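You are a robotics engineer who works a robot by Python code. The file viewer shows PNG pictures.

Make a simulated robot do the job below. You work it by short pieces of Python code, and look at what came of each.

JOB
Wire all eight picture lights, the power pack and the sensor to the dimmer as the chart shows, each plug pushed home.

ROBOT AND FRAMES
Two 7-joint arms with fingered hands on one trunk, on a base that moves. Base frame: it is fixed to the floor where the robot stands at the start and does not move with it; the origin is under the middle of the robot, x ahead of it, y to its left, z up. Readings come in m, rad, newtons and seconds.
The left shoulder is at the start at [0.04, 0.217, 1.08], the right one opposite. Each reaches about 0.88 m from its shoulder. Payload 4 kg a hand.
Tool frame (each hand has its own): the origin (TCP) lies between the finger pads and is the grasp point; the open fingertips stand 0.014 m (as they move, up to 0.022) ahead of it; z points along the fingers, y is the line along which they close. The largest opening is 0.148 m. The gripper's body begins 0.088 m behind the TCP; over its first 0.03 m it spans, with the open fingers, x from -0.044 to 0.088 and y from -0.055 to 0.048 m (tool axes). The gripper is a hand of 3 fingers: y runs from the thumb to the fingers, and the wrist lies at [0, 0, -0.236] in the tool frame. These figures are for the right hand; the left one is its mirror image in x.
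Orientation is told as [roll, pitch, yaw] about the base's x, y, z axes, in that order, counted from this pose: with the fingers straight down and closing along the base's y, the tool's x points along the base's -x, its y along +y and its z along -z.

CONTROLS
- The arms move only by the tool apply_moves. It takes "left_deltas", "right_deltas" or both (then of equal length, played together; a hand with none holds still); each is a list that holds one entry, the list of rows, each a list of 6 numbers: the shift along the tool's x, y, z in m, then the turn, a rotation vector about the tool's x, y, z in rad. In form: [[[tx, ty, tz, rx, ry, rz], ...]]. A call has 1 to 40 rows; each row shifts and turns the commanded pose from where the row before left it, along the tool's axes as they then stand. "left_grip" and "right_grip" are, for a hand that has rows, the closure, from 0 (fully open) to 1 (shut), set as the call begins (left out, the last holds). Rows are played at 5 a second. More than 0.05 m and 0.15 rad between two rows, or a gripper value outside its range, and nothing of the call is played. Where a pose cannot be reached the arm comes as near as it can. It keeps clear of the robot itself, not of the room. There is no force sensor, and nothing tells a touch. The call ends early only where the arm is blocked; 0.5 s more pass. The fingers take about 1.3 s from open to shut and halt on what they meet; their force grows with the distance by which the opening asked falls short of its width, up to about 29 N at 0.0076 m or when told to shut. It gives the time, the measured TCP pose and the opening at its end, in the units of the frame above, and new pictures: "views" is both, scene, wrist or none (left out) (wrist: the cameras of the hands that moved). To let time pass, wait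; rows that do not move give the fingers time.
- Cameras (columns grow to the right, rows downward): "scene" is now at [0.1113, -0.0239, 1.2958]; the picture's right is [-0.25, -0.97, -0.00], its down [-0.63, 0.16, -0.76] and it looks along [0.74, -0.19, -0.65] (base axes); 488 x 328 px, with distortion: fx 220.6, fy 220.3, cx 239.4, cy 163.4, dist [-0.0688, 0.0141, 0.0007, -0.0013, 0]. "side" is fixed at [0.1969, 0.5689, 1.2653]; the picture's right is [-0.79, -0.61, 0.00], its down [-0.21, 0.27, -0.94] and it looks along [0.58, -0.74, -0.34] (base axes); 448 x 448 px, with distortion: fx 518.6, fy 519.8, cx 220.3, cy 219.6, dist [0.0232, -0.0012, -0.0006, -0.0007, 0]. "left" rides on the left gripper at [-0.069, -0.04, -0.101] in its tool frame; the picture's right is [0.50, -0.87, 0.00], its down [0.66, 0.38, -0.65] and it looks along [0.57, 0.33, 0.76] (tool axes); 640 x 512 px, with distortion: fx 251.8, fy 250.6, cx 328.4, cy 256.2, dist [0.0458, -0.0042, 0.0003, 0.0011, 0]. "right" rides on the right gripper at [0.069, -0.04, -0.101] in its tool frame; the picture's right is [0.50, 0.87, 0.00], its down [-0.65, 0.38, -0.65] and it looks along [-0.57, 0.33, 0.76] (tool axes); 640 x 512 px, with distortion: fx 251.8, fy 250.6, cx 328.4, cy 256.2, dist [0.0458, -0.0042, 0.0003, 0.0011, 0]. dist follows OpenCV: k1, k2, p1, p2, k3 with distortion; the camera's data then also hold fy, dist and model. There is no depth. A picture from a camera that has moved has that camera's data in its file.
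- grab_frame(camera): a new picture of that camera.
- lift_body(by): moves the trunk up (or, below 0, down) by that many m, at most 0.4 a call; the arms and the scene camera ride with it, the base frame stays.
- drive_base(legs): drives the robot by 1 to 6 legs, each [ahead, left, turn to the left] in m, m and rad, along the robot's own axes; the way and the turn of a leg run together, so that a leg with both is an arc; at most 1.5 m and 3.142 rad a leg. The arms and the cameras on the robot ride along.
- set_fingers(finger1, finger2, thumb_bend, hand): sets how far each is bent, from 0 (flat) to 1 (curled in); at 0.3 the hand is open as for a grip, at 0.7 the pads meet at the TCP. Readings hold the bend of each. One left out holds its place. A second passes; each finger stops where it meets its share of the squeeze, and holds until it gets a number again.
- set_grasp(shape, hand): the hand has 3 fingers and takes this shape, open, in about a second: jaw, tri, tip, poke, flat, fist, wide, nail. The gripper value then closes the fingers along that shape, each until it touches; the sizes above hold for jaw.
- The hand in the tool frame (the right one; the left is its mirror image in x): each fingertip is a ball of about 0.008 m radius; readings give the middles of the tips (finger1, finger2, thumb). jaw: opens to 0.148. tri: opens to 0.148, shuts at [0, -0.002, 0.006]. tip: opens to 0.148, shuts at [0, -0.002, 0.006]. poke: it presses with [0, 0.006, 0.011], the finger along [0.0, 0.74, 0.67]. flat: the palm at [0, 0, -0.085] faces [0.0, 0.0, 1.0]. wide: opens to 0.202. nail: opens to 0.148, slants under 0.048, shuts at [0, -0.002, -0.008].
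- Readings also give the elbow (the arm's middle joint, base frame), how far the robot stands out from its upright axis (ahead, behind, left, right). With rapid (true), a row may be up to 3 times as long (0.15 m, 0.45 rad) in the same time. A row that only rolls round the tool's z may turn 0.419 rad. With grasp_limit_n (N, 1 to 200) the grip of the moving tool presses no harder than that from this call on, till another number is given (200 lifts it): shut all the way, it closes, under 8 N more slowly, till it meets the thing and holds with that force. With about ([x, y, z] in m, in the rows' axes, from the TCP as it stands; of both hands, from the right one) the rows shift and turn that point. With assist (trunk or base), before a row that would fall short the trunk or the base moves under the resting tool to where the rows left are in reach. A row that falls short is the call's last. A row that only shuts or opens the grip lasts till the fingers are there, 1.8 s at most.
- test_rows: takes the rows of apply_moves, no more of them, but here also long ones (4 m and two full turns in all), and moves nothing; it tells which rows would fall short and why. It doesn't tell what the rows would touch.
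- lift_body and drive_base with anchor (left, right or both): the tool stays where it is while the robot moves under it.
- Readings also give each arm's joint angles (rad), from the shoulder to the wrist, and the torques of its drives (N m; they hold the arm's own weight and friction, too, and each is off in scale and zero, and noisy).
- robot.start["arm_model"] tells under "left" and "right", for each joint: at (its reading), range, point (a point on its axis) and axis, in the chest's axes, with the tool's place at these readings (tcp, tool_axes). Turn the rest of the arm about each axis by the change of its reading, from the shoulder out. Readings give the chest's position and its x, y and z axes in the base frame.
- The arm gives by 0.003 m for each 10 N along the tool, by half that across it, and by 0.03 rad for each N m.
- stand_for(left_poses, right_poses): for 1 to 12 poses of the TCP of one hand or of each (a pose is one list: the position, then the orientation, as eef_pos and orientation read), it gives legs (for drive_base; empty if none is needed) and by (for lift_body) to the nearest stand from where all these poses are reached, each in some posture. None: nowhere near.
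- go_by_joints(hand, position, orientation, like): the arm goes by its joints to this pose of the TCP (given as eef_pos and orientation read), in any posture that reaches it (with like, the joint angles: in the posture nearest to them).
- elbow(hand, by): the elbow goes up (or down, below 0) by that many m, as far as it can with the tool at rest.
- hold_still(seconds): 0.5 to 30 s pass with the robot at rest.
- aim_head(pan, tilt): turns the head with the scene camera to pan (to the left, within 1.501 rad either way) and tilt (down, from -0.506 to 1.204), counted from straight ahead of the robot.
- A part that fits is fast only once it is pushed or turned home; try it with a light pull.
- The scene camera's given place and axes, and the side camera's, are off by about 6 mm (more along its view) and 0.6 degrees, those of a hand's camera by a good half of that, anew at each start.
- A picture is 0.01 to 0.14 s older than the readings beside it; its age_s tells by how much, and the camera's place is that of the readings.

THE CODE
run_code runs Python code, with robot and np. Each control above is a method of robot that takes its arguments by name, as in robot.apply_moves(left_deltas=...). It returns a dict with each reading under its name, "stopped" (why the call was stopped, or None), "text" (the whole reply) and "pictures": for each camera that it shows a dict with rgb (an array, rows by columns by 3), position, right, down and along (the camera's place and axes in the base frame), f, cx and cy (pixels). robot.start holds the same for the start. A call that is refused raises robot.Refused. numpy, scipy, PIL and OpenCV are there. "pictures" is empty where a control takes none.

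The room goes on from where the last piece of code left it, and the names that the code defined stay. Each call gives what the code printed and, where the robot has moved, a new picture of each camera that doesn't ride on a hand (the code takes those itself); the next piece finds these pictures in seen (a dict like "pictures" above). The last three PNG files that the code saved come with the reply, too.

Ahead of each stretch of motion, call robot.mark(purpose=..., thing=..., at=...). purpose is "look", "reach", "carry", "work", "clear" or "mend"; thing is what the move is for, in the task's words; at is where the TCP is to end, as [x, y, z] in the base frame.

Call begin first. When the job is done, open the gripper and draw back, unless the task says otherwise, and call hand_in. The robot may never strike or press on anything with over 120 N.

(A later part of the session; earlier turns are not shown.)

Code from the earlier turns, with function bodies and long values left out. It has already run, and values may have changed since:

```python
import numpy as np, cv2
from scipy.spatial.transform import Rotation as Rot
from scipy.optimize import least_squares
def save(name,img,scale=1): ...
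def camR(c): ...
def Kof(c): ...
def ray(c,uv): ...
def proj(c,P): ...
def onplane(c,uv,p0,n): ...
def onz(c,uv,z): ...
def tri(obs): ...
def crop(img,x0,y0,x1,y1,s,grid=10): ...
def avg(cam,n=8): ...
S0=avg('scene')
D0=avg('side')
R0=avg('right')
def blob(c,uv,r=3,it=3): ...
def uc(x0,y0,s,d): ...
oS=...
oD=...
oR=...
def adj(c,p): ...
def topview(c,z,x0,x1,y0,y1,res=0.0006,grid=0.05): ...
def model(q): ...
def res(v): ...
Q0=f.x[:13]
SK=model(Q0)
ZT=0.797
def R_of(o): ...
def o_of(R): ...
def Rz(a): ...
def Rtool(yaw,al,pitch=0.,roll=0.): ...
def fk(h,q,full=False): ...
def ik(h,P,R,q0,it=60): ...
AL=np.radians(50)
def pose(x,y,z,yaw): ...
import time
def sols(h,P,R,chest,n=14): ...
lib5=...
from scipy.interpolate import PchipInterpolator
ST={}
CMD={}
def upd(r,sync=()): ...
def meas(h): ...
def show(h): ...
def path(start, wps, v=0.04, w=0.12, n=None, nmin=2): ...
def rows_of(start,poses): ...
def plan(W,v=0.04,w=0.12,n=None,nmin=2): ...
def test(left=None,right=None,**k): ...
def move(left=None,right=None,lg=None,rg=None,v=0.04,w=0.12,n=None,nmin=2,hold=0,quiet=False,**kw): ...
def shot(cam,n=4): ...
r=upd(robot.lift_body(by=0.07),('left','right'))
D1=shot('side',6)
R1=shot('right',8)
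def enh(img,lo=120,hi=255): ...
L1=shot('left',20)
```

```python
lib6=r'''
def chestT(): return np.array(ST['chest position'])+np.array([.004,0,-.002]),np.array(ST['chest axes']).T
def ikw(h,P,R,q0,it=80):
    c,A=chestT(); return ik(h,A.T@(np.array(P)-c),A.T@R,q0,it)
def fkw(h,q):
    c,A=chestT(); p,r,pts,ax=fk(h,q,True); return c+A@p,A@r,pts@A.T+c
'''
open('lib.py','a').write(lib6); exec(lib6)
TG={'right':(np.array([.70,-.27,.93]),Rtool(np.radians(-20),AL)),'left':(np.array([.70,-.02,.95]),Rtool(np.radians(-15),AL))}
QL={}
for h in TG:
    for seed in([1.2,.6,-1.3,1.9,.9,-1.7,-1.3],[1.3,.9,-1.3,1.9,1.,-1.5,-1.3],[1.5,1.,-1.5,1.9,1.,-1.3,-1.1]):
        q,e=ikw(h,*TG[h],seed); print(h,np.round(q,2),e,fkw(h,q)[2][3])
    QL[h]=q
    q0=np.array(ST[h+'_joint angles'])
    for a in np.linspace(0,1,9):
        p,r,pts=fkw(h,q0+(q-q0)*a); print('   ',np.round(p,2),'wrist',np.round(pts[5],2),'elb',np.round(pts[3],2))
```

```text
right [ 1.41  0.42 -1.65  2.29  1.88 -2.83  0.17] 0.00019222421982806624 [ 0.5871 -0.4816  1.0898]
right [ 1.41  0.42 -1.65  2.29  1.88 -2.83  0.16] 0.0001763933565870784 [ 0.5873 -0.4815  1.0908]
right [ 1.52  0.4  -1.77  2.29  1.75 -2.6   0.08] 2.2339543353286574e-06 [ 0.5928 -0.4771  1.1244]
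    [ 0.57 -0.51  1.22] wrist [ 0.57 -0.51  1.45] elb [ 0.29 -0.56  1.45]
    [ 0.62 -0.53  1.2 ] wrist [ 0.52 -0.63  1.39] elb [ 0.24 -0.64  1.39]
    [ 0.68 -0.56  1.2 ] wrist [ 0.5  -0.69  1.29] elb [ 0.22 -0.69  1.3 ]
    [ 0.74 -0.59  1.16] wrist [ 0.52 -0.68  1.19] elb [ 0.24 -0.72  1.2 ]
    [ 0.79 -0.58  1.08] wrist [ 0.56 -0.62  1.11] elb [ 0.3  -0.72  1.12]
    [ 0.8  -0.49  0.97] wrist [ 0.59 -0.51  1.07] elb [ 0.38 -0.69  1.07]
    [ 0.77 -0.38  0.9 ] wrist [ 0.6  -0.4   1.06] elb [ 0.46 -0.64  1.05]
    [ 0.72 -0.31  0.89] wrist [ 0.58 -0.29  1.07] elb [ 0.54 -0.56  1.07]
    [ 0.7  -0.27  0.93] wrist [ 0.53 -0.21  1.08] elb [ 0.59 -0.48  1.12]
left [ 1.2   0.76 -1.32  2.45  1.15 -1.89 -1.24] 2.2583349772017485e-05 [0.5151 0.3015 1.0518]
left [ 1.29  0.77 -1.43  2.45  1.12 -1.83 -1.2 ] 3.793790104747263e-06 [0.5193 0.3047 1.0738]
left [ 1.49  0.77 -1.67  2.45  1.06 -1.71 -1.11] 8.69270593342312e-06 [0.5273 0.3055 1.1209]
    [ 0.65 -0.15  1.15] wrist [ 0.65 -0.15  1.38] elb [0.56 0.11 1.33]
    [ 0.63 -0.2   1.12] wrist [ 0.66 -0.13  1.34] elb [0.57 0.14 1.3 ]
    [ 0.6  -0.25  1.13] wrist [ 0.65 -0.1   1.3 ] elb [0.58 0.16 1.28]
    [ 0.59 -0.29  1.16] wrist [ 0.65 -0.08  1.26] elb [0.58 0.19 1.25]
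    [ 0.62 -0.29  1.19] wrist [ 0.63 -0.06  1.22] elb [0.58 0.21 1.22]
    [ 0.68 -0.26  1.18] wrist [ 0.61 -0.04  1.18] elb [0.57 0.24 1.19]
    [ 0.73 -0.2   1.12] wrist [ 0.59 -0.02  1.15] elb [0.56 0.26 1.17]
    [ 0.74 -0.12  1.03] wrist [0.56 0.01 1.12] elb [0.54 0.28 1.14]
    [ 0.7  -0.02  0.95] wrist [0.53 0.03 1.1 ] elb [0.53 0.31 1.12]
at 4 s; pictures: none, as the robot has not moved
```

```python
TG={'right':(np.array([.70,-.37,1.08]),Rtool(np.radians(-5),np.radians(45))),'left':(np.array([.72,-.02,1.02]),Rtool(np.radians(-15),AL))}
tipsO=np.array([[.071,.041,.006],[-.071,.041,.006],[0,-.082,.006]])
for h in TG:
    q,e=ikw(h,*TG[h],[1.5,1.,-1.5,1.9,1.,-1.3,-1.1]); print(h,np.round(q,2),e,fkw(h,q)[2][3])
    QL[h]=q
    q0=np.array(ST[h+'_joint angles'])
    for a in np.linspace(0,1,9):
        p,r,pts=fkw(h,q0+(q-q0)*a); print('   ',np.round(p,2),'max tip x %.3f'%(p+tipsO@r.T)[:,0].max(),'wrist',np.round(pts[5],2),'elb',np.round(pts[3],2))
```

```text
right [ 1.89  0.9  -1.56  2.38  1.75 -1.95 -0.96] 4.949943889526463e-06 [ 0.4829 -0.6292  1.2264]
    [ 0.57 -0.51  1.22] max tip x 0.641 wrist [ 0.57 -0.51  1.45] elb [ 0.29 -0.56  1.45]
    [ 0.6  -0.52  1.22] max tip x 0.647 wrist [ 0.51 -0.61  1.42] elb [ 0.23 -0.62  1.41]
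    [ 0.64 -0.53  1.26] max tip x 0.682 wrist [ 0.47 -0.66  1.36] elb [ 0.19 -0.67  1.33]
    [ 0.67 -0.56  1.29] max tip x 0.718 wrist [ 0.47 -0.68  1.29] elb [ 0.19 -0.71  1.26]
    [ 0.72 -0.58  1.27] max tip x 0.749 wrist [ 0.49 -0.65  1.24] elb [ 0.23 -0.72  1.19]
    [ 0.76 -0.55  1.22] max tip x 0.781 wrist [ 0.53 -0.59  1.21] elb [ 0.29 -0.72  1.15]
    [ 0.77 -0.47  1.15] max tip x 0.798 wrist [ 0.55 -0.51  1.21] elb [ 0.36 -0.71  1.14]
    [ 0.75 -0.39  1.1 ] max tip x 0.790 wrist [ 0.55 -0.43  1.23] elb [ 0.43 -0.68  1.17]
    [ 0.7  -0.37  1.08] max tip x 0.762 wrist [ 0.53 -0.36  1.25] elb [ 0.48 -0.63  1.23]
left [ 1.67  0.77 -1.59  2.39  1.29 -1.67 -1.2 ] 4.843570866171117e-06 [0.5273 0.3055 1.1743]
    [ 0.65 -0.15  1.15] max tip x 0.725 wrist [ 0.65 -0.15  1.38] elb [0.56 0.11 1.33]
    [ 0.62 -0.2   1.13] max tip x 0.702 wrist [ 0.65 -0.13  1.35] elb [0.57 0.14 1.31]
    [ 0.59 -0.26  1.16] max tip x 0.665 wrist [ 0.65 -0.1   1.33] elb [0.57 0.16 1.29]
    [ 0.58 -0.29  1.21] max tip x 0.653 wrist [ 0.64 -0.08  1.3 ] elb [0.57 0.19 1.27]
    [ 0.62 -0.29  1.25] max tip x 0.685 wrist [ 0.63 -0.06  1.27] elb [0.57 0.21 1.25]
    [ 0.68 -0.26  1.25] max tip x 0.741 wrist [ 0.61 -0.04  1.24] elb [0.56 0.24 1.23]
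    [ 0.74 -0.2   1.19] max tip x 0.779 wrist [ 0.59 -0.01  1.22] elb [0.55 0.26 1.21]
    [ 0.75 -0.12  1.1 ] max tip x 0.795 wrist [0.57 0.01 1.19] elb [0.54 0.28 1.19]
    [ 0.72 -0.02  1.02] max tip x 0.775 wrist [0.55 0.03 1.17] elb [0.53 0.31 1.17]
at 4 s; pictures: none, as the robot has not moved
```

```python
for h in('right','left'):
    robot.mark(purpose='reach',thing='plug of the middle cable',at=list(map(float,TG[h][0])))
    r=upd(robot.go_by_joints(hand=h,position=list(map(float,TG[h][0])),orientation=list(map(float,o_of(TG[h][1]))),like=list(map(float,QL[h]))),('left','right'))
    show(h); print(TG[h][0], Rot.from_matrix(meas(h)[1]@TG[h][1].T).as_rotvec())
L2=shot('left',8);R2=shot('right',8)
save('a.png',np.hstack([L2['rgb'],R2['rgb']]),1.4)
```

```text
right t=10.8 pos [ 0.7004 -0.3697  1.0796] m-c mm [0. 0. 0.] rot [0. 0. 0.] gap 0.1478 q [ 1.9   0.9  -1.56  2.38  1.75 -1.96 -0.95] elb [ 0.48 -0.63  1.23]
   tips [[70.4, 40.9, 5.6], [-71.4, 40.3, 5.8], [-0.5, -82.0, 5.8]] bend [0.3, 0.3, 0.3]
[ 0.7  -0.37  1.08] [-0.0007  0.0035 -0.0025]
left t=17.5 pos [ 0.7202 -0.0197  1.0201] m-c mm [0. 0. 0.] rot [0. 0. 0.] gap 0.1479 q [ 1.68  0.78 -1.6   2.39  1.28 -1.65 -1.2 ] elb [0.52 0.31 1.18]
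   tips [[-70.8, 41.0, 5.6], [71.1, 41.0, 6.6], [-0.5, -82.1, 7.0]] bend [0.3, 0.3, 0.3]
[ 0.72 -0.02  1.02] [-0.0039  0.0007 -0.002 ]
at 17 s; pictures: scene, side, a.png
```

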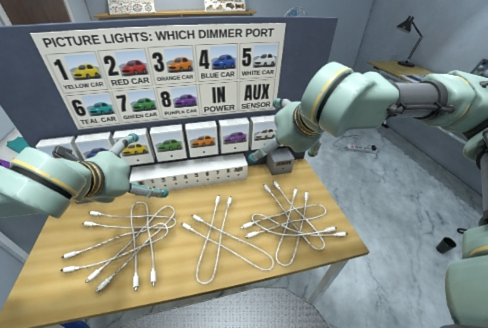

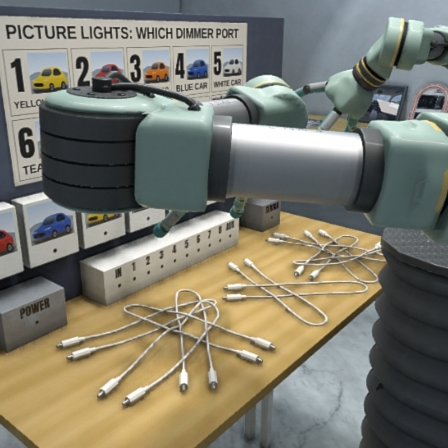

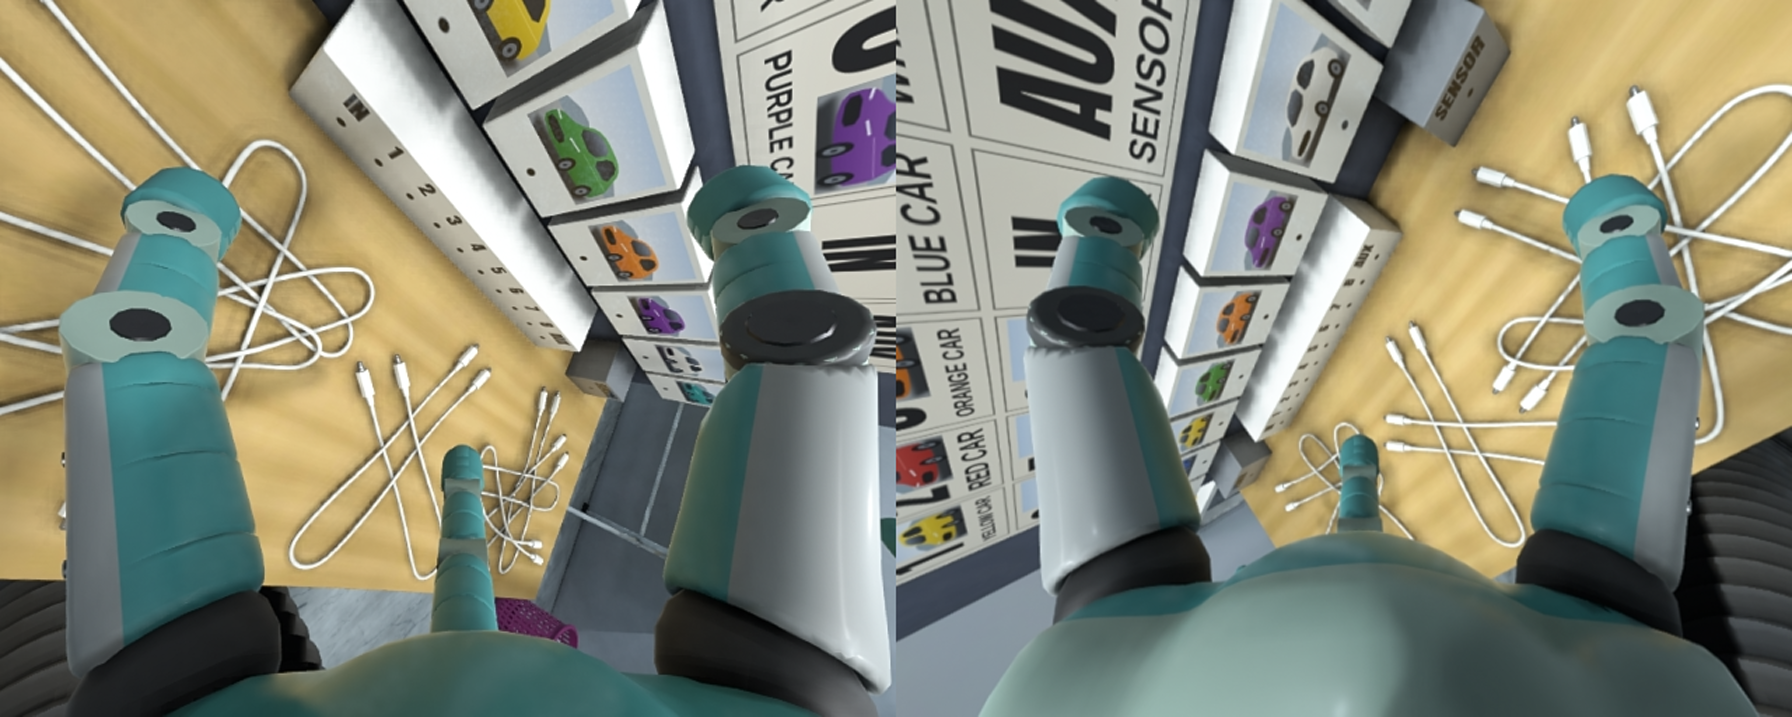

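```python
lib7=r'''
from scipy import ndimage as ndi
def adjc(c,p):
    c=dict(c); R0=camR(c); R=R0@cv2.Rodrigues(np.array(p[3:6],float))[0]
    c['position']=np.array(c['position'])+R0@p[:3]; c['right'],c['down'],c['along']=R[:,0],R[:,1],R[:,2]; return c
CAL={k:np.zeros(6) for k in('left','right','scene','side')}
def cal(c): return adjc(c,CAL[c['cam']])
def sample(c,Pp):
    sh=Pp.shape[:-1]; uv=proj(c,Pp.reshape(-1,3)).reshape(sh+(2,)).astype(np.float32)
    return cv2.remap(c['rgb'],uv[...,0],uv[...,1],cv2.INTER_CUBIC),uv
def faceview(c,p,half=0.014,res=0.00025):
    ey=Rz(Q0[3])[:,1]; a=np.arange(-half,half+1e-9,res); V,U=np.meshgrid(-a,-a,indexing='ij')
    Pp=p+U[...,None]*ey+V[...,None]*np.array([0,0,1.]); im,uv=sample(c,Pp); return im,uv,Pp
def dot(c,p,sr=0.008):
    d=p-c['position']; dist=np.linalg.norm(d)
    if d@c['along']<0.5*dist or d[0]/dist<0.22: return None
    u=proj(c,p); H,W=c['rgb'].shape[:2]
    if not(6<u[0]<W-6 and 6<u[1]<H-6): return None
    res=.00025; im,uv,Pp=faceview(c,p,0.018,res); g=im.astype(float).mean(2); n=len(g)//2
    f=ndi.gaussian_filter(g,0.002/res)-ndi.gaussian_filter(g,0.0045/res)
    yy,xx=np.mgrid[:len(g),:len(g)]; f[np.hypot(yy-n,xx-n)*res>sr]=1e3
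    y,x=np.unravel_index(f.argmin(),f.shape); y=float(y);x=float(x)
    for i in range(4):
        dd=np.hypot(yy-y,xx-x)*res; ring=(dd>0.006)&(dd<0.0078)
        A=np.c_[np.ones(ring.sum()),xx[ring]-x,yy[ring]-y]; co=np.linalg.lstsq(A,g[ring],rcond=None)[0]
        bg=co[0]+co[1]*(xx-x)+co[2]*(yy-y); sd=(g-bg)[ring].std(); k=(bg-g)*(dd<0.006); con=k.max()
        k=np.clip(k-0.25*con,0,0.4*con)
        if k.sum()<=0: return None
        y,x=(k*yy).sum()/k.sum(),(k*xx).sum()/k.sum()
    rgb=im[ring].reshape(-1,3).astype(float).mean(0)
    if con<0.15*co[0] or sd>0.16*con or rgb.max()-rgb.min()>0.3*rgb.max(): return None
    P=np.array([ndi.map_coordinates(Pp[...,j],[[y],[x]],order=1)[0] for j in range(3)])
    return proj(c,P)
PICS=[]
USED=set()
def addpic(c,sr=0.008,cc=None,verbose=True):
    cc=cc or cal(c); o={}
    for k in SK:
        if k in USED: continue
        u=dot(cc,SK[k],sr)
        if u is not None: o[k]=u
    if verbose: print(c['cam'],list(o))
    if len(o)>=1: PICS.append((c,o))
    return o
def bundle(verbose=True):
    global Q0,SK
    cams=list(CAL); n=len(PICS)
    def res(v):
        M=model(v[:13]); r=[]
        for j,k in enumerate(cams):
            p=v[13+6*j:19+6*j]; s=(.002,.0037) if j<2 else (.004,.007); r.append(np.r_[p[:3]/s[0],p[3:]/s[1]])
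        for i,(c,o) in enumerate(PICS):
            j=cams.index(c['cam']); e=v[37+6*i:43+6*i]; cc=adjc(c,v[13+6*j:19+6*j]+e)
            r.append(((proj(cc,np.array([M[k] for k in o]))-np.array(list(o.values())))/.2).ravel())
            s=(1e-5,1e-5) if j==3 else (.0005,.002)
            r.append(np.r_[e[:3]/s[0],e[3:]/s[1]])
        return np.concatenate(r)
    from scipy.sparse import lil_matrix
    v0=np.r_[Q0,np.concatenate([CAL[k] for k in cams]),np.concatenate([c.get('e',np.zeros(6)) for c,o in PICS])]
    def jac(v):
        r0=res(v); J=np.zeros((len(r0),len(v))); h=1e-6
        for a in range(37):
            w=v.copy(); w[a]+=h; J[:,a]=(res(w)-r0)/h
        for a in range(6):
            w=v.copy(); w[37+a::6]+=h; d=(res(w)-r0)/h; p=24
            for i,(c,o) in enumerate(PICS):
                m=2*len(o)+6; J[p:p+m,37+6*i+a]=d[p:p+m]; p+=m
        return J
    f=least_squares(res,v0,jac=jac,loss='soft_l1',f_scale=2,x_scale=1e-3,max_nfev=25)
    Q0=f.x[:13]; SK=model(Q0)
    for j,k in enumerate(cams): CAL[k]=f.x[13+6*j:19+6*j]
    sd=np.sqrt(np.diag(np.linalg.inv(f.jac.T@f.jac))); p=24
    for i,(c,o) in enumerate(PICS):
        c['e']=f.x[37+6*i:43+6*i]; m=2*len(o)
        if verbose: print('  ',c['cam'],len(o),'rms px %.2f max %.2f'%(np.sqrt(np.mean(f.fun[p:p+m]**2))*.2,np.abs(f.fun[p:p+m]).max()*.2),np.round(c['e']*1e3,1))
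        p+=m+6
    print('Q',Q0,'\n sd',sd[:4])
    for j,k in enumerate(cams): print(k,np.round(CAL[k]*1e3,1),'sd',np.round(sd[13+6*j:19+6*j]*1e3,1))
'''
open('lib.py','a').write(lib7); exec(lib7)
S0['cam']='scene';D0['cam']='side';R0['cam']='right'
PICS+= [(S0,oS),(D1,oD),(R0,oR)]
bundle(False)
S2=shot('scene',6)
for c in(S2,R1,L2,R2): addpic(c,0.01)
bundle()
save('a.png',np.vstack([np.hstack([faceview(cal(c),SK[k],0.02)[0] for k in ks]) for c,ks in((L2,['yellow','green','orange','IN','p1','p2','p3','p4']),(R2,['white','purple','orange','SENSOR','AUX','p8','p7','p6']))]),1.4)
```

```text
Q [ 0.8586 -0.1467  0.829  -0.0282  0.0357  0.1041  0.036  -0.0001  0.0914 -0.0001  0.3272 -0.0002 -0.327 ] 
 sd [0.0043 0.0026 0.0037 0.0037]
left [ 0. -0. -0.  0. -0. -0.] sd [2.  2.  2.  3.7 3.7 3.7]
right [-0.4  1.3  0.  -1.2 -4.1  2.2] sd [2.  2.  1.8 3.1 3.2 3. ]
scene [  0.8   2.2  -1.5  -0.4   7.  -10.3] sd [2.9 3.5 2.3 4.6 3.8 3.2]
side [ 1.5  2.6  0.4 -2.7 -3.8 -7.2] sd [3.5 3.4 3.5 3.2 3.2 4.2]
scene ['p1', 'p2', 'p3', 'p4', 'p5', 'p6', 'p7', 'p8', 'AUX', 'yellow', 'green', 'orange', 'purple', 'white', 'SENSOR']
right ['IN', 'p1', 'p2', 'p3', 'p4', 'p5', 'p6', 'p7', 'p8', 'AUX', 'yellow', 'green', 'orange', 'purple', 'white', 'teal', 'SENSOR']
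left ['IN', 'p1', 'p2', 'p3', 'p4', 'p5', 'p6', 'p7', 'p8', 'AUX', 'yellow', 'green', 'orange', 'purple']
right ['p1', 'p2', 'p3', 'p4', 'p5', 'p6', 'p7', 'p8', 'AUX', 'blue', 'yellow', 'green', 'orange', 'purple', 'white', 'SENSOR']
   scene 19 rms px 0.32 max 1.23 [-0.   0.  -0.1  0.7  0.3 -0.8]
   side 19 rms px 0.05 max 0.12 [-0.  0. -0. -0. -0. -0.]
   right 14 rms px 0.06 max 0.15 [-0.  -0.1  0.1  1.8 -0.5  1.2]
   scene 15 rms px 0.08 max 0.20 [ 0.   0.1  0.1 -0.5  0.2  0.1]
   right 17 rms px 0.05 max 0.13 [ 0.1  0.3  0.3 -1.4 -0.9  0.1]
   left 14 rms px 0.05 max 0.15 [-0.  -0.   0.2 -0.6 -0.3  0.1]
   right 16 rms px 0.05 max 0.14 [-0.1  0.  -0.6 -0.9  0.1 -1.2]
Q [ 0.8615 -0.1451  0.8282 -0.0263  0.0359  0.1047  0.0359 -0.0001  0.0919 -0.0002  0.329  -0.0001 -0.3292] 
 sd [0.0013 0.0011 0.0016 0.0021]
left [-0.7 -0.2  5.4 -2.2 -1.   0.2] sd [1.3 1.4 1.4 2.7 2.2 2.5]
right [ 0.2  3.2 -2.7 -1.9 -5.   0.6] sd [0.9 1.1 1.7 1.8 1.7 2.1]
scene [  0.    5.1  -3.1   2.3   6.  -10.7] sd [2.3 3.  1.9 3.7 3.  2.1]
side [-0.2  4.4 -3.9 -1.3 -4.9 -6.7] sd [2.6 2.7 2.7 2.2 2.3 2.6]
at 17 s; pictures: a.png
```

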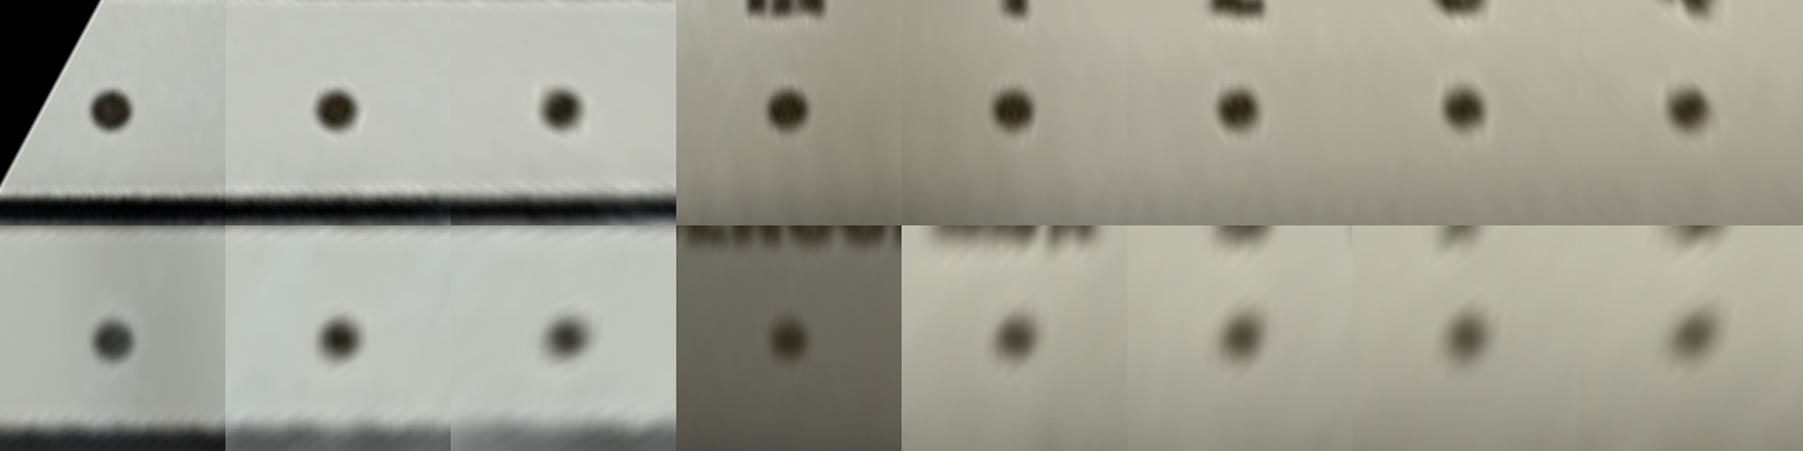

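```python
# known round pitches as priors
_m=model
def model(q):
    q=np.array(q); q[4]=.036; q[5]=.105; return _m(q)
lib7b=lib7.replace("np.linalg.inv(f.jac.T@f.jac)","np.linalg.inv(f.jac.T@f.jac+1e-3*np.eye(len(f.x)))")
exec(lib7b[lib7b.index('def bundle'):]); bundle(False)
def cale(c): return adjc(c,CAL[c['cam']]+c.get('e',0))
save('a.png',np.hstack([topview(cale(c),.803,.68,.83,-.30,-.08,.00025,.02) for c in (L2,R2)]))
save('b.png',np.hstack([topview(cale(c),.803,.68,.83,-.30,-.08,.00025,.02) for c in (R1,D1)]))
```

```text
Q [ 0.8624 -0.1447  0.8276 -0.0262  0.377  -2.5864  0.036  -0.0001  0.0922 -0.0002  0.3299 -0.0001 -0.3302] 
 sd [0.001  0.0011 0.0016 0.0021]
left [-1.  -0.8  4.6 -2.  -0.9  0.2] sd [1.3 1.3 1.3 2.7 2.2 2.5]
right [-0.2  2.8 -3.5 -2.3 -4.9  0.4] sd [0.8 1.  1.7 1.8 1.7 2.1]
scene [ -0.2   5.6  -4.6   3.    5.9 -10.7] sd [2.3 3.  1.6 3.8 3.  2.1]
side [-1.   4.7 -6.5 -1.2 -4.9 -6.7] sd [2.5 2.7 1.7 2.2 2.3 2.6]
at 17 s; pictures: a.png, b.png
```

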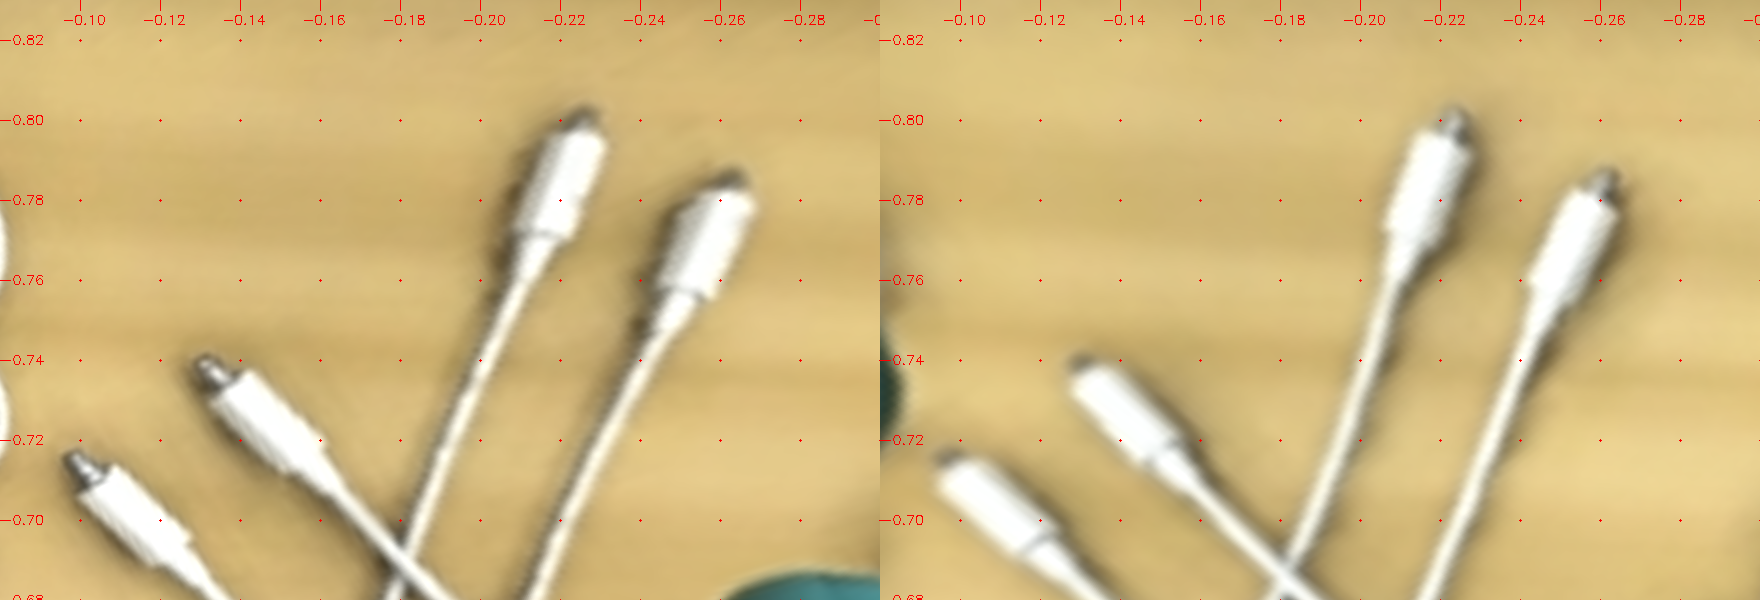

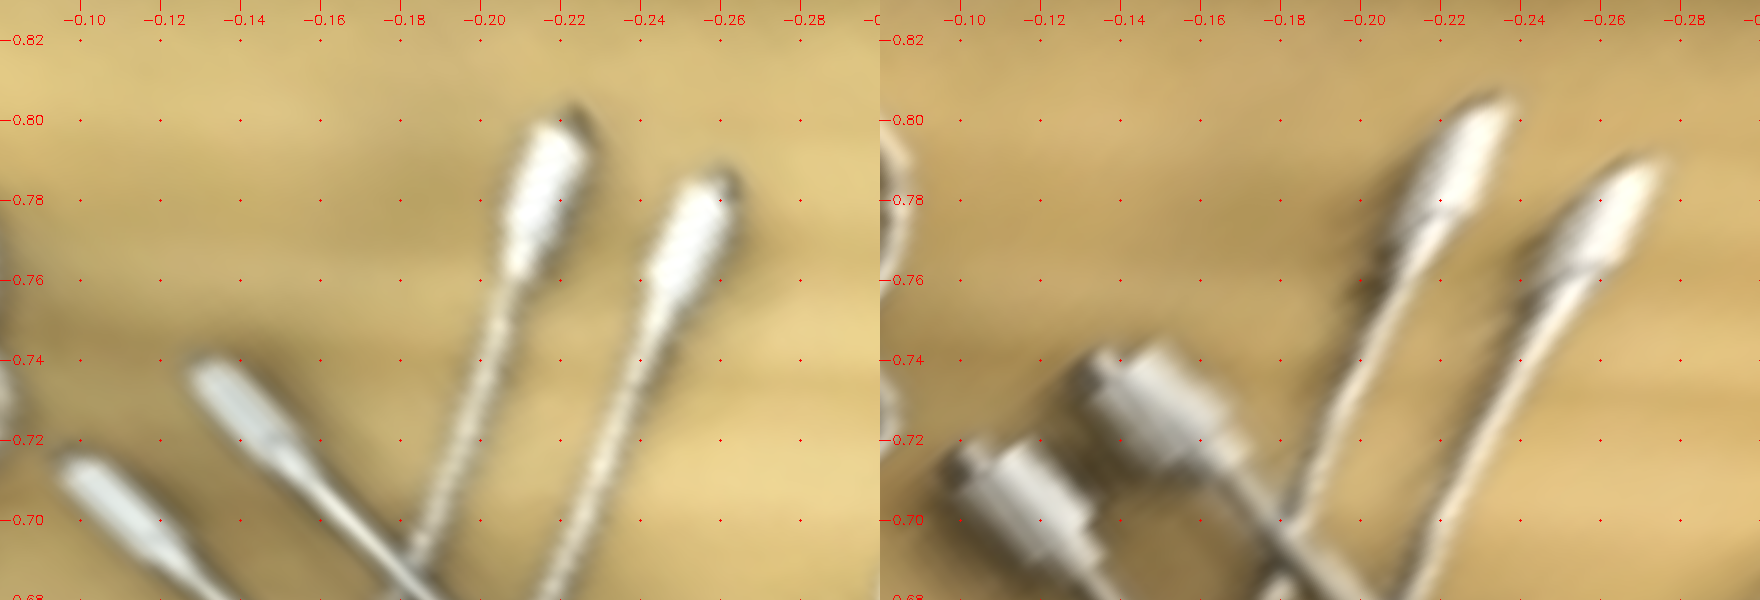

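```python
PINCH=np.array([0,.008,.009])
def tcp_for(G,R): return np.array(G)-R@PINCH
yaw=np.radians(-24); Rg=Rtool(yaw,AL); X=Rz(yaw)[:,0]
G=np.array([.769,-.2555,.806])-.006*X
Ph=tcp_for(G,Rg)+[0,0,.035]-.01*X
Rl=Rtool(np.radians(-10),AL); Pl=np.array([.75,-.05,.90])
r=test(right=[(Ph+[0,0,.05]-.02*X,Rg),(Ph,Rg),(tcp_for(G,Rg),Rg)],left=[(Pl,Rl)])
```

```text
10 rows: every row is in reach
left fingertips at the last pose, as now bent (base frame): [[0.741, 0.024, 0.865], [0.716, -0.116, 0.864], [0.806, -0.06, 0.959]]
right fingertips at the last pose, as now bent (base frame): [[0.713, -0.31, 0.782], [0.771, -0.18, 0.783], [0.814, -0.277, 0.877]]
at 17 s; pictures: scene, side
```

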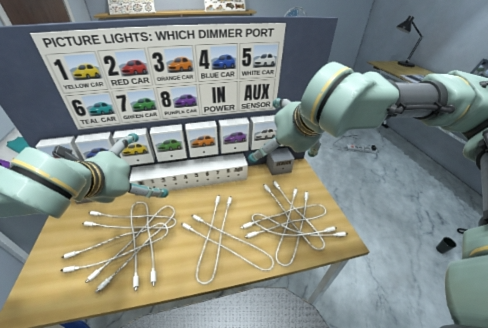

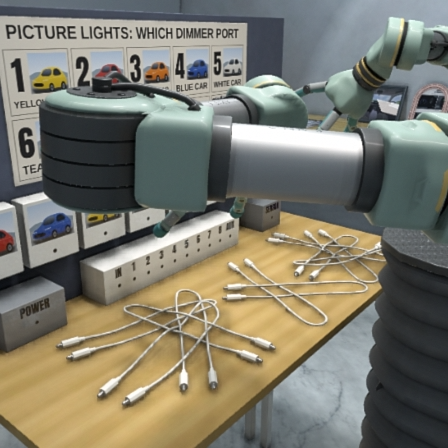

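```python
robot.mark(purpose='reach',thing='plug of the middle cable for the white car light',at=list(map(float,Ph)))
r=move(right=[(Ph+[0,0,.05]-.02*X,Rg),(Ph,Rg)],left=[(Pl,Rl)],rg=0.84,v=.03)
L3=shot('left',8);R3=shot('right',8)
save('a.png',np.hstack([L3['rgb'],R3['rgb']]),1.4)
save('b.png',crop(R3['rgb'],250,170,470,370,5,20))
```

```text
left t=20.9 pos [ 0.7494 -0.0484  0.8998] m-c mm [-0.6  1.6 -0.2] rot [-0.002  0.001 -0.001] gap 0.1479 q [ 1.4   0.62 -1.71  2.22  0.95 -1.69 -1.06] elb [0.55 0.26 1.09]
   tips [[-70.8, 41.0, 5.6], [71.1, 41.0, 6.6], [-0.5, -82.1, 7.0]] bend [0.3, 0.3, 0.3]
right t=20.9 pos [ 0.7538 -0.2486  0.8538] m-c mm [ 1.  -0.3  0.9] rot [ 0.003 -0.001  0.   ] gap 0.0232 q [ 1.54  0.26 -2.02  1.97  1.39 -2.13 -0.14] elb [ 0.6  -0.43  1.12]
   tips [[17.3, 9.6, 6.3], [-17.3, 8.6, 5.7], [-0.1, -19.6, 5.9]] bend [0.64, 0.64, 0.64]
at 21 s; pictures: scene, side, a.png, b.png
```

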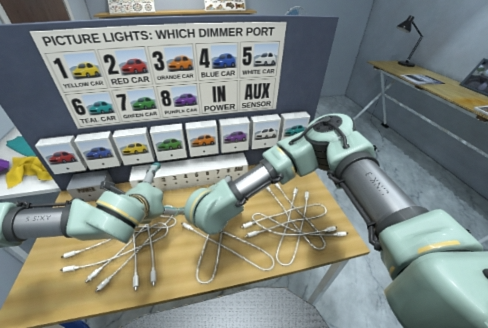

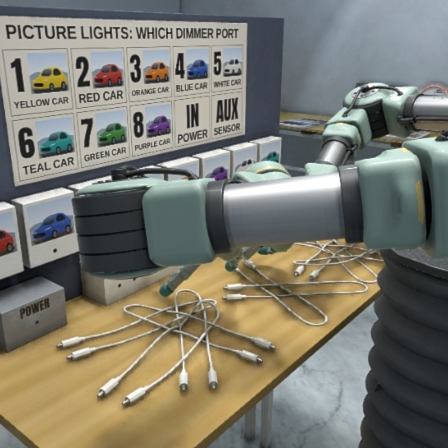

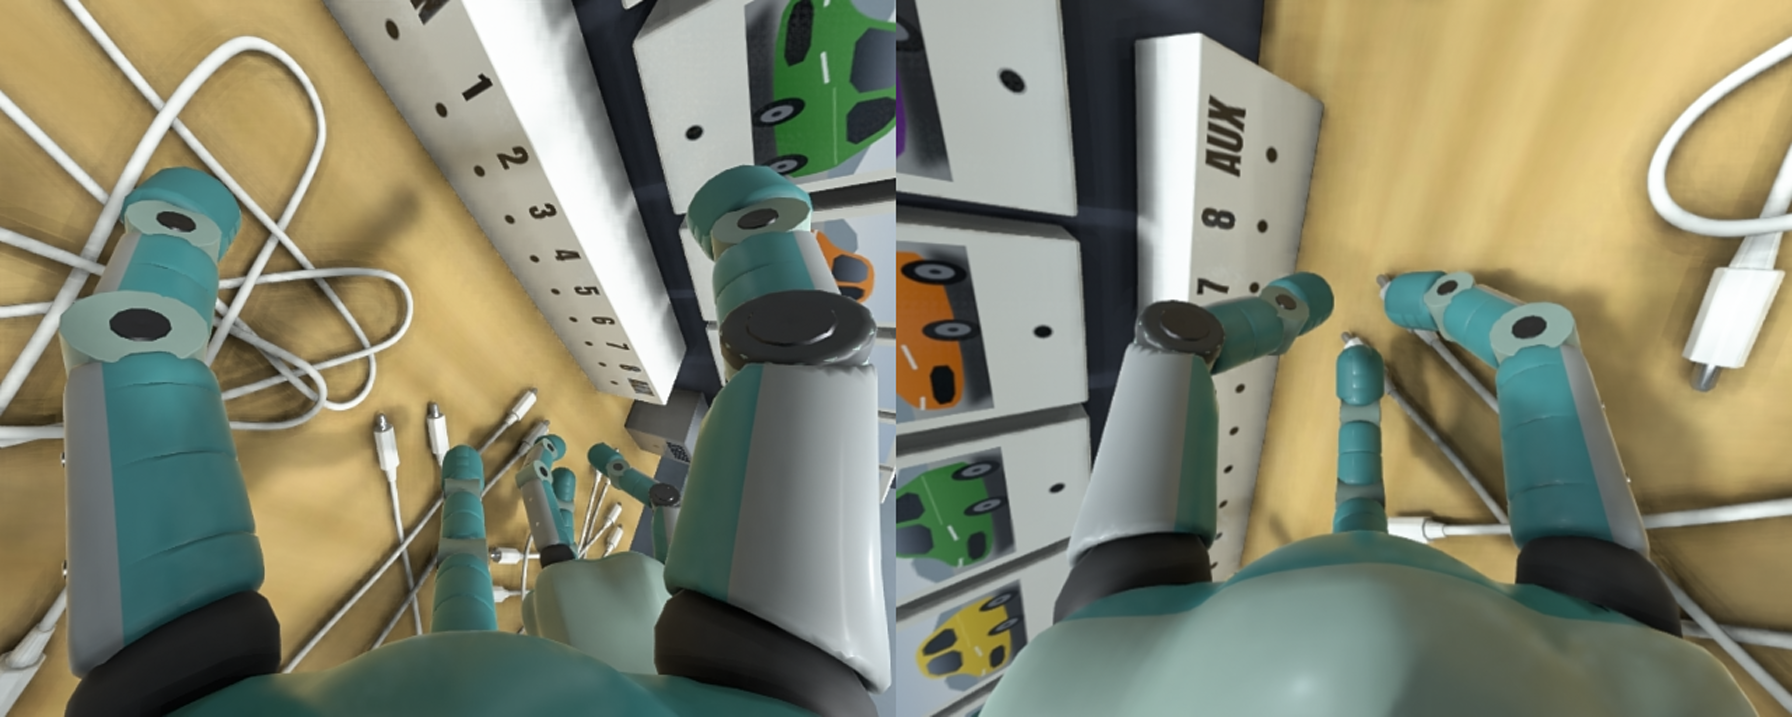

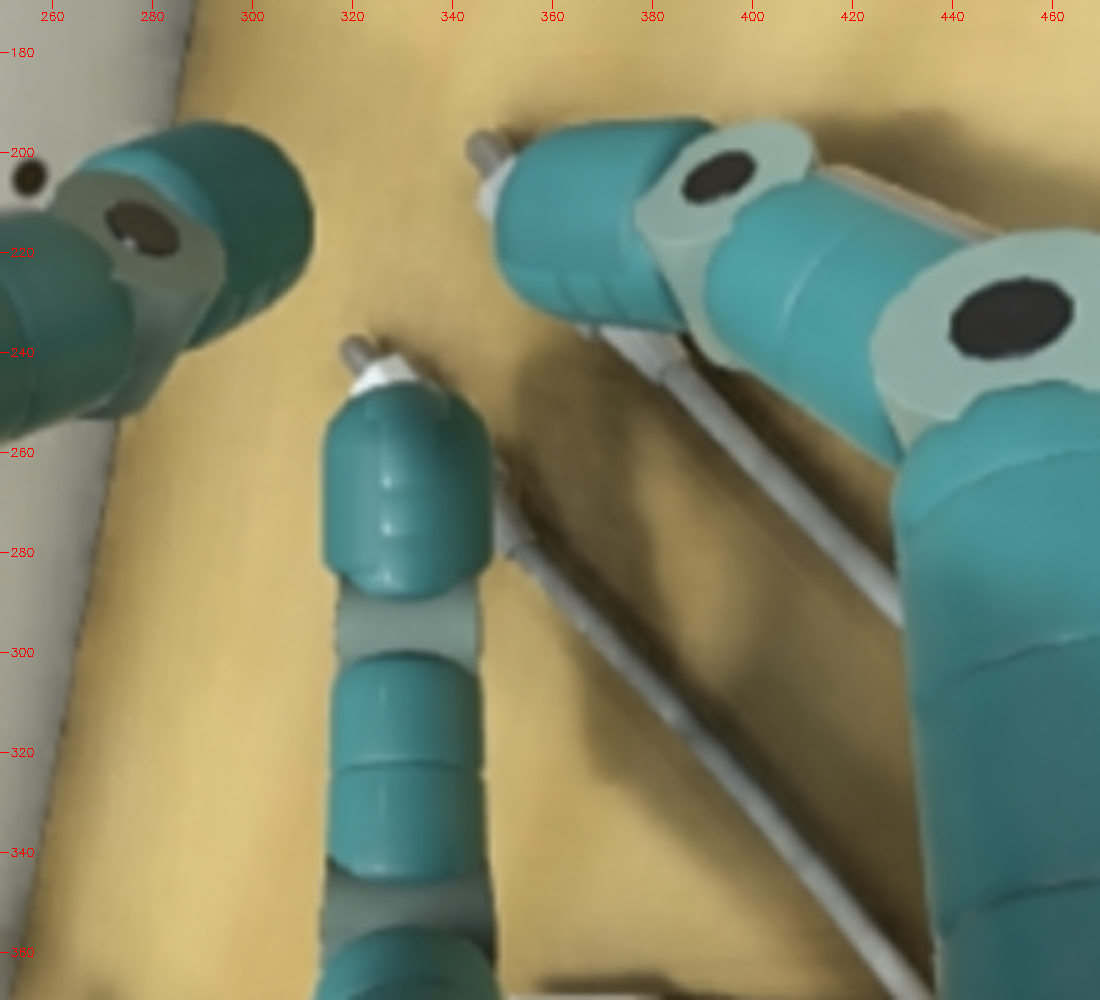

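```python
lib8=r'''
PD=dict(L=.027,r=.006,pin=.010,rp=.00275,rl=.012,r1=.004,r2=.003)
_th=np.linspace(0,2*np.pi,24,endpoint=False); _dirs=np.stack([np.cos(np.linspace(0,2*np.pi,72,endpoint=False)),np.sin(np.linspace(0,2*np.pi,72,endpoint=False))],1)
def ringpts(prof): return np.concatenate([np.c_[np.full(24,x),r*np.cos(_th),r*np.sin(_th)] for x,r in prof])
def prims(D=None):
    D=D or PD; rp=D['rp']
    return [ringpts([(0,D['r']),(-D['L'],D['r'])]),ringpts([(-D['L'],D['r1']),(-D['L']-D['rl'],D['r2'])]),
            ringpts([(0,rp),(D['pin']-rp,rp),(D['pin']-rp*.5,rp*.866),(D['pin']-rp*.134,rp*.5),(D['pin'],1e-4)])]
def Rplug(yaw,pitch): return Rz(yaw)@cv2.Rodrigues(np.array([0,-pitch,0.]))[0]
def hull_sd(uv,pix):
    hv=cv2.convexHull(uv.astype(np.float32),returnPoints=False)[:,0]; a=uv[hv]; b=np.roll(a,-1,0); e=b-a; l=np.maximum((e*e).sum(1),1e-12)
    d=pix[:,None,:]-a[None]; t=np.clip((d*e).sum(2)/l,0,1); dist=np.sqrt(((d-t[...,None]*e)**2).sum(2).min(1))
    cr=e[None,:,0]*d[...,1]-e[None,:,1]*d[...,0]; ins=(cr>=-1e-9).all(1)|(cr<=1e-9).all(1)
    return np.where(ins,-dist,dist)
def plug_sd(c,p,pix,D=None):
    R=Rplug(p[3],p[4]); return [hull_sd(proj(c,p[:3]+q@R.T),pix) for q in prims(D)]
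def drawplug(c,p,s=8,pad=14,img=None,D=None,extra=()):
    R=Rplug(p[3],p[4]); U=[proj(c,p[:3]+q@R.T) for q in prims(D)]; A=np.concatenate(U); H,W=c['rgb'].shape[:2]
    ctr=(A.min(0)+A.max(0))/2; hw=(A.max(0)-A.min(0)).max()/2+pad; s=560/(2*hw)
    M=np.array([[s,0,280-s*ctr[0]],[0,s,280-s*ctr[1]]]); o=cv2.warpAffine(c['rgb'] if img is None else img,M,(560,560),flags=cv2.INTER_CUBIC)
    for u in U:
        h=cv2.convexHull(((u@M[:,:2].T+M[:,2])*16).astype(np.int32)); cv2.polylines(o,[h],True,(255,0,0),1,cv2.LINE_AA,4)
    for P in extra:
        u=proj(c,P)@M[:,:2].T+M[:,2]; cv2.drawMarker(o,(int(round(u[0])),int(round(u[1]))),(0,60,255),cv2.MARKER_CROSS,12,1)
    return o
def tealmask(c,d=2):
    a=c['rgb'].astype(float); m=(a[...,1]-a[...,0]>12)&(a[...,2]-a[...,0]>4)
    return ndi.binary_dilation(ndi.binary_opening(m),iterations=d)
def fit_table(cs,p0,zs=0.01,ps=0.15,fitD=False,passes=(3.,1.6,0.8),z0=None,pitch0=None):
    # plug seen against the wood; p=(front centre xyz, yaw, pitch)
    p=np.array(p0,float); z0=p[2] if z0 is None else z0; pitch0=p[4] if pitch0 is None else pitch0; D=dict(PD); keys=list(D)
    for sg in passes:
        dat=[]
        for c in cs:
            a=c['rgb'].astype(float); R=Rplug(p[3],p[4]); A=proj(c,p[:3]+np.concatenate(prims(D))@R.T); H,W=a.shape[:2]; m=int(2*sg+3)
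            x0,y0=np.maximum(A.min(0).astype(int)-m,0); x1,y1=np.minimum(A.max(0).astype(int)+m+1,[W,H])
            yy,xx=np.mgrid[y0:y1,x0:x1]; pix=np.c_[xx.ravel(),yy.ravel()].astype(float)
            sd=np.min(plug_sd(c,p,pix,D),0); ch=(a[...,0]-a[...,2])/(a[...,0]+8); tm=tealmask(c)
            ok=~tm[y0:y1,x0:x1].ravel(); wood=np.percentile(ch[y0:y1,x0:x1].ravel()[ok&(sd>1.5)],60)
            f=np.clip(1.12-1.24*ch/wood,0,1)
            if sg>1: f=ndi.gaussian_filter(f,sg*.8)
            tail=proj(c,p[:3]+R[:,0]*(-D['L']-D['rl']-.003)); sc=c['f']/np.linalg.norm(p[:3]-c['position'])
            ok&=(np.abs(sd)<2*sg+1.5)&(np.linalg.norm(pix-tail,axis=1)>.005*sc+1)
            dat.append((c,pix[ok],f[y0:y1,x0:x1].ravel()[ok]))
        def res(v):
            DD=dict(zip(keys,v[5:])) if len(v)>5 else D
            r=[(1/(1+np.exp(np.clip(np.min(plug_sd(c,v,pix,DD),0)/(sg*.55),-30,30)))-f)/.25 for c,pix,f in dat]
            return np.r_[np.concatenate(r),(v[2]-z0)/zs*3,(v[4]-pitch0)/ps*3]
        v0=np.r_[p,[D[k] for k in keys]] if fitD and sg<1 else p
        def jac(v):
            r0=res(v); J=[]
            for i in range(len(v)):
                h=2e-3 if i in(3,4) else 4e-5; w=v.copy(); w[i]+=h; J.append((res(w)-r0)/h)
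            return np.array(J).T
        f_=least_squares(res,v0,jac=jac,loss='soft_l1',x_scale=np.r_[[1e-3]*3,.05,.05,[1e-3]*7][:len(v0)],max_nfev=12,xtol=1e-4)
        p=f_.x[:5]
        if len(v0)>5: D=dict(zip(keys,f_.x[5:])); print({k:round(v*1e3,2) for k,v in D.items()})
    return p
def pp(p): return 'front %s yaw %.1f pitch %.1f'%(p[:3],np.degrees(p[3]),np.degrees(p[4]))
'''
open('lib.py','a').write(lib8); exec(lib8)
Q0[4:6]=.036,.105
addpic(L3,.005); addpic(R3,.005); bundle(); Q0[4:6]=.036,.105
t=time.time()
pC1b=fit_table([cale(L2),cale(R2),cale(R1)],[.781,-.261,.805,np.radians(-24),0]); print(pp(pC1b),time.time()-t)
pC2a=fit_table([cale(L2),cale(R2),cale(L3),cale(L1)],[.735,-.134,.805,np.radians(42),0],fitD=True); print(pp(pC2a))
pC1a=fit_table([cale(L2),cale(R2),cale(L3)],[.795,-.222,.805,np.radians(-20),0],fitD=True); print(pp(pC1a))
c=cale(R3); P,R=c['tcp']; tips=P+c['tips']@R.T
save('a.png',np.hstack([drawplug(cale(L2),pC1b),drawplug(cale(R2),pC1b),drawplug(c,pC1b,pad=50,extra=tips)]))
save('b.png',np.hstack([drawplug(cale(L3),pC2a),drawplug(cale(L3),pC1a),drawplug(cale(L3),pC1b,pad=50,extra=tips)]))
```

```text
left ['IN', 'p1', 'p2', 'p3', 'p4', 'p5', 'p6', 'p7', 'p8', 'AUX', 'green', 'SENSOR']
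right ['p3', 'p4', 'p5', 'p7', 'p8', 'AUX', 'green', 'orange', 'purple']
   scene 19 rms px 0.33 max 1.24 [-0.   0.  -0.2  0.4  0.1 -0.8]
   side 19 rms px 0.05 max 0.12 [-0.  0. -0. -0. -0. -0.]
   right 14 rms px 0.07 max 0.17 [-0.  -0.2 -0.1  1.6 -0.   0.9]
   scene 15 rms px 0.09 max 0.19 [ 0.   0.   0.1 -0.1  0.3  0.1]
   right 17 rms px 0.04 max 0.11 [ 0.   0.3  0.1 -1.9 -0.9 -0.1]
   left 14 rms px 0.06 max 0.15 [ 0.1 -0.3  0.2  0.6  0.9 -0.2]
   right 16 rms px 0.05 max 0.17 [ 0.2 -0.2 -0.8 -0.8 -0.  -1.1]
   left 12 rms px 0.04 max 0.08 [-0.2  0.3 -0.1 -1.5 -1.4  0.3]
   right 9 rms px 0.07 max 0.19 [-0.3  0.4  0.4  0.5 -0.1  0.3]
Q [ 0.8622 -0.1447  0.8282 -0.0255  0.0244  0.1042  0.036  -0.      0.0921 -0.0002  0.3299 -0.0002 -0.3301] 
 sd [0.001  0.0009 0.0014 0.0019]
left [-1.2 -0.2  4.3 -3.  -1.5  0.4] sd [1.1 1.2 1.1 2.3 1.9 2.2]
right [-0.8  3.4 -3.6 -1.7 -4.2  0.2] sd [0.7 0.9 1.5 1.6 1.5 1.9]
scene [  0.2   5.6  -4.9   3.4   5.6 -11. ] sd [2.3 3.  1.5 3.7 3.  2.1]
side [-1.2  4.  -6.1 -1.4 -4.5 -7.6] sd [2.4 2.5 1.6 2.  2.2 2.4]
front [ 0.7786 -0.2589  0.8051] yaw -24.5 pitch -0.3 5.123456001281738
{'L': np.float64(25.27), 'r': np.float64(6.18), 'pin': np.float64(8.6), 'rp': np.float64(2.69), 'rl': np.float64(27.33), 'r1': np.float64(4.59), 'r2': np.float64(-0.02)}
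front [ 0.7337 -0.1369  0.8036] yaw 44.3 pitch -3.8
{'L': np.float64(25.06), 'r': np.float64(5.68), 'pin': np.float64(6.76), 'rp': np.float64(2.67), 'rl': np.float64(12.42), 'r1': np.float64(4.59), 'r2': np.float64(2.38)}
front [ 0.7938 -0.2227  0.8054] yaw -21.3 pitch 0.5
at 21 s; pictures: a.png, b.png
```

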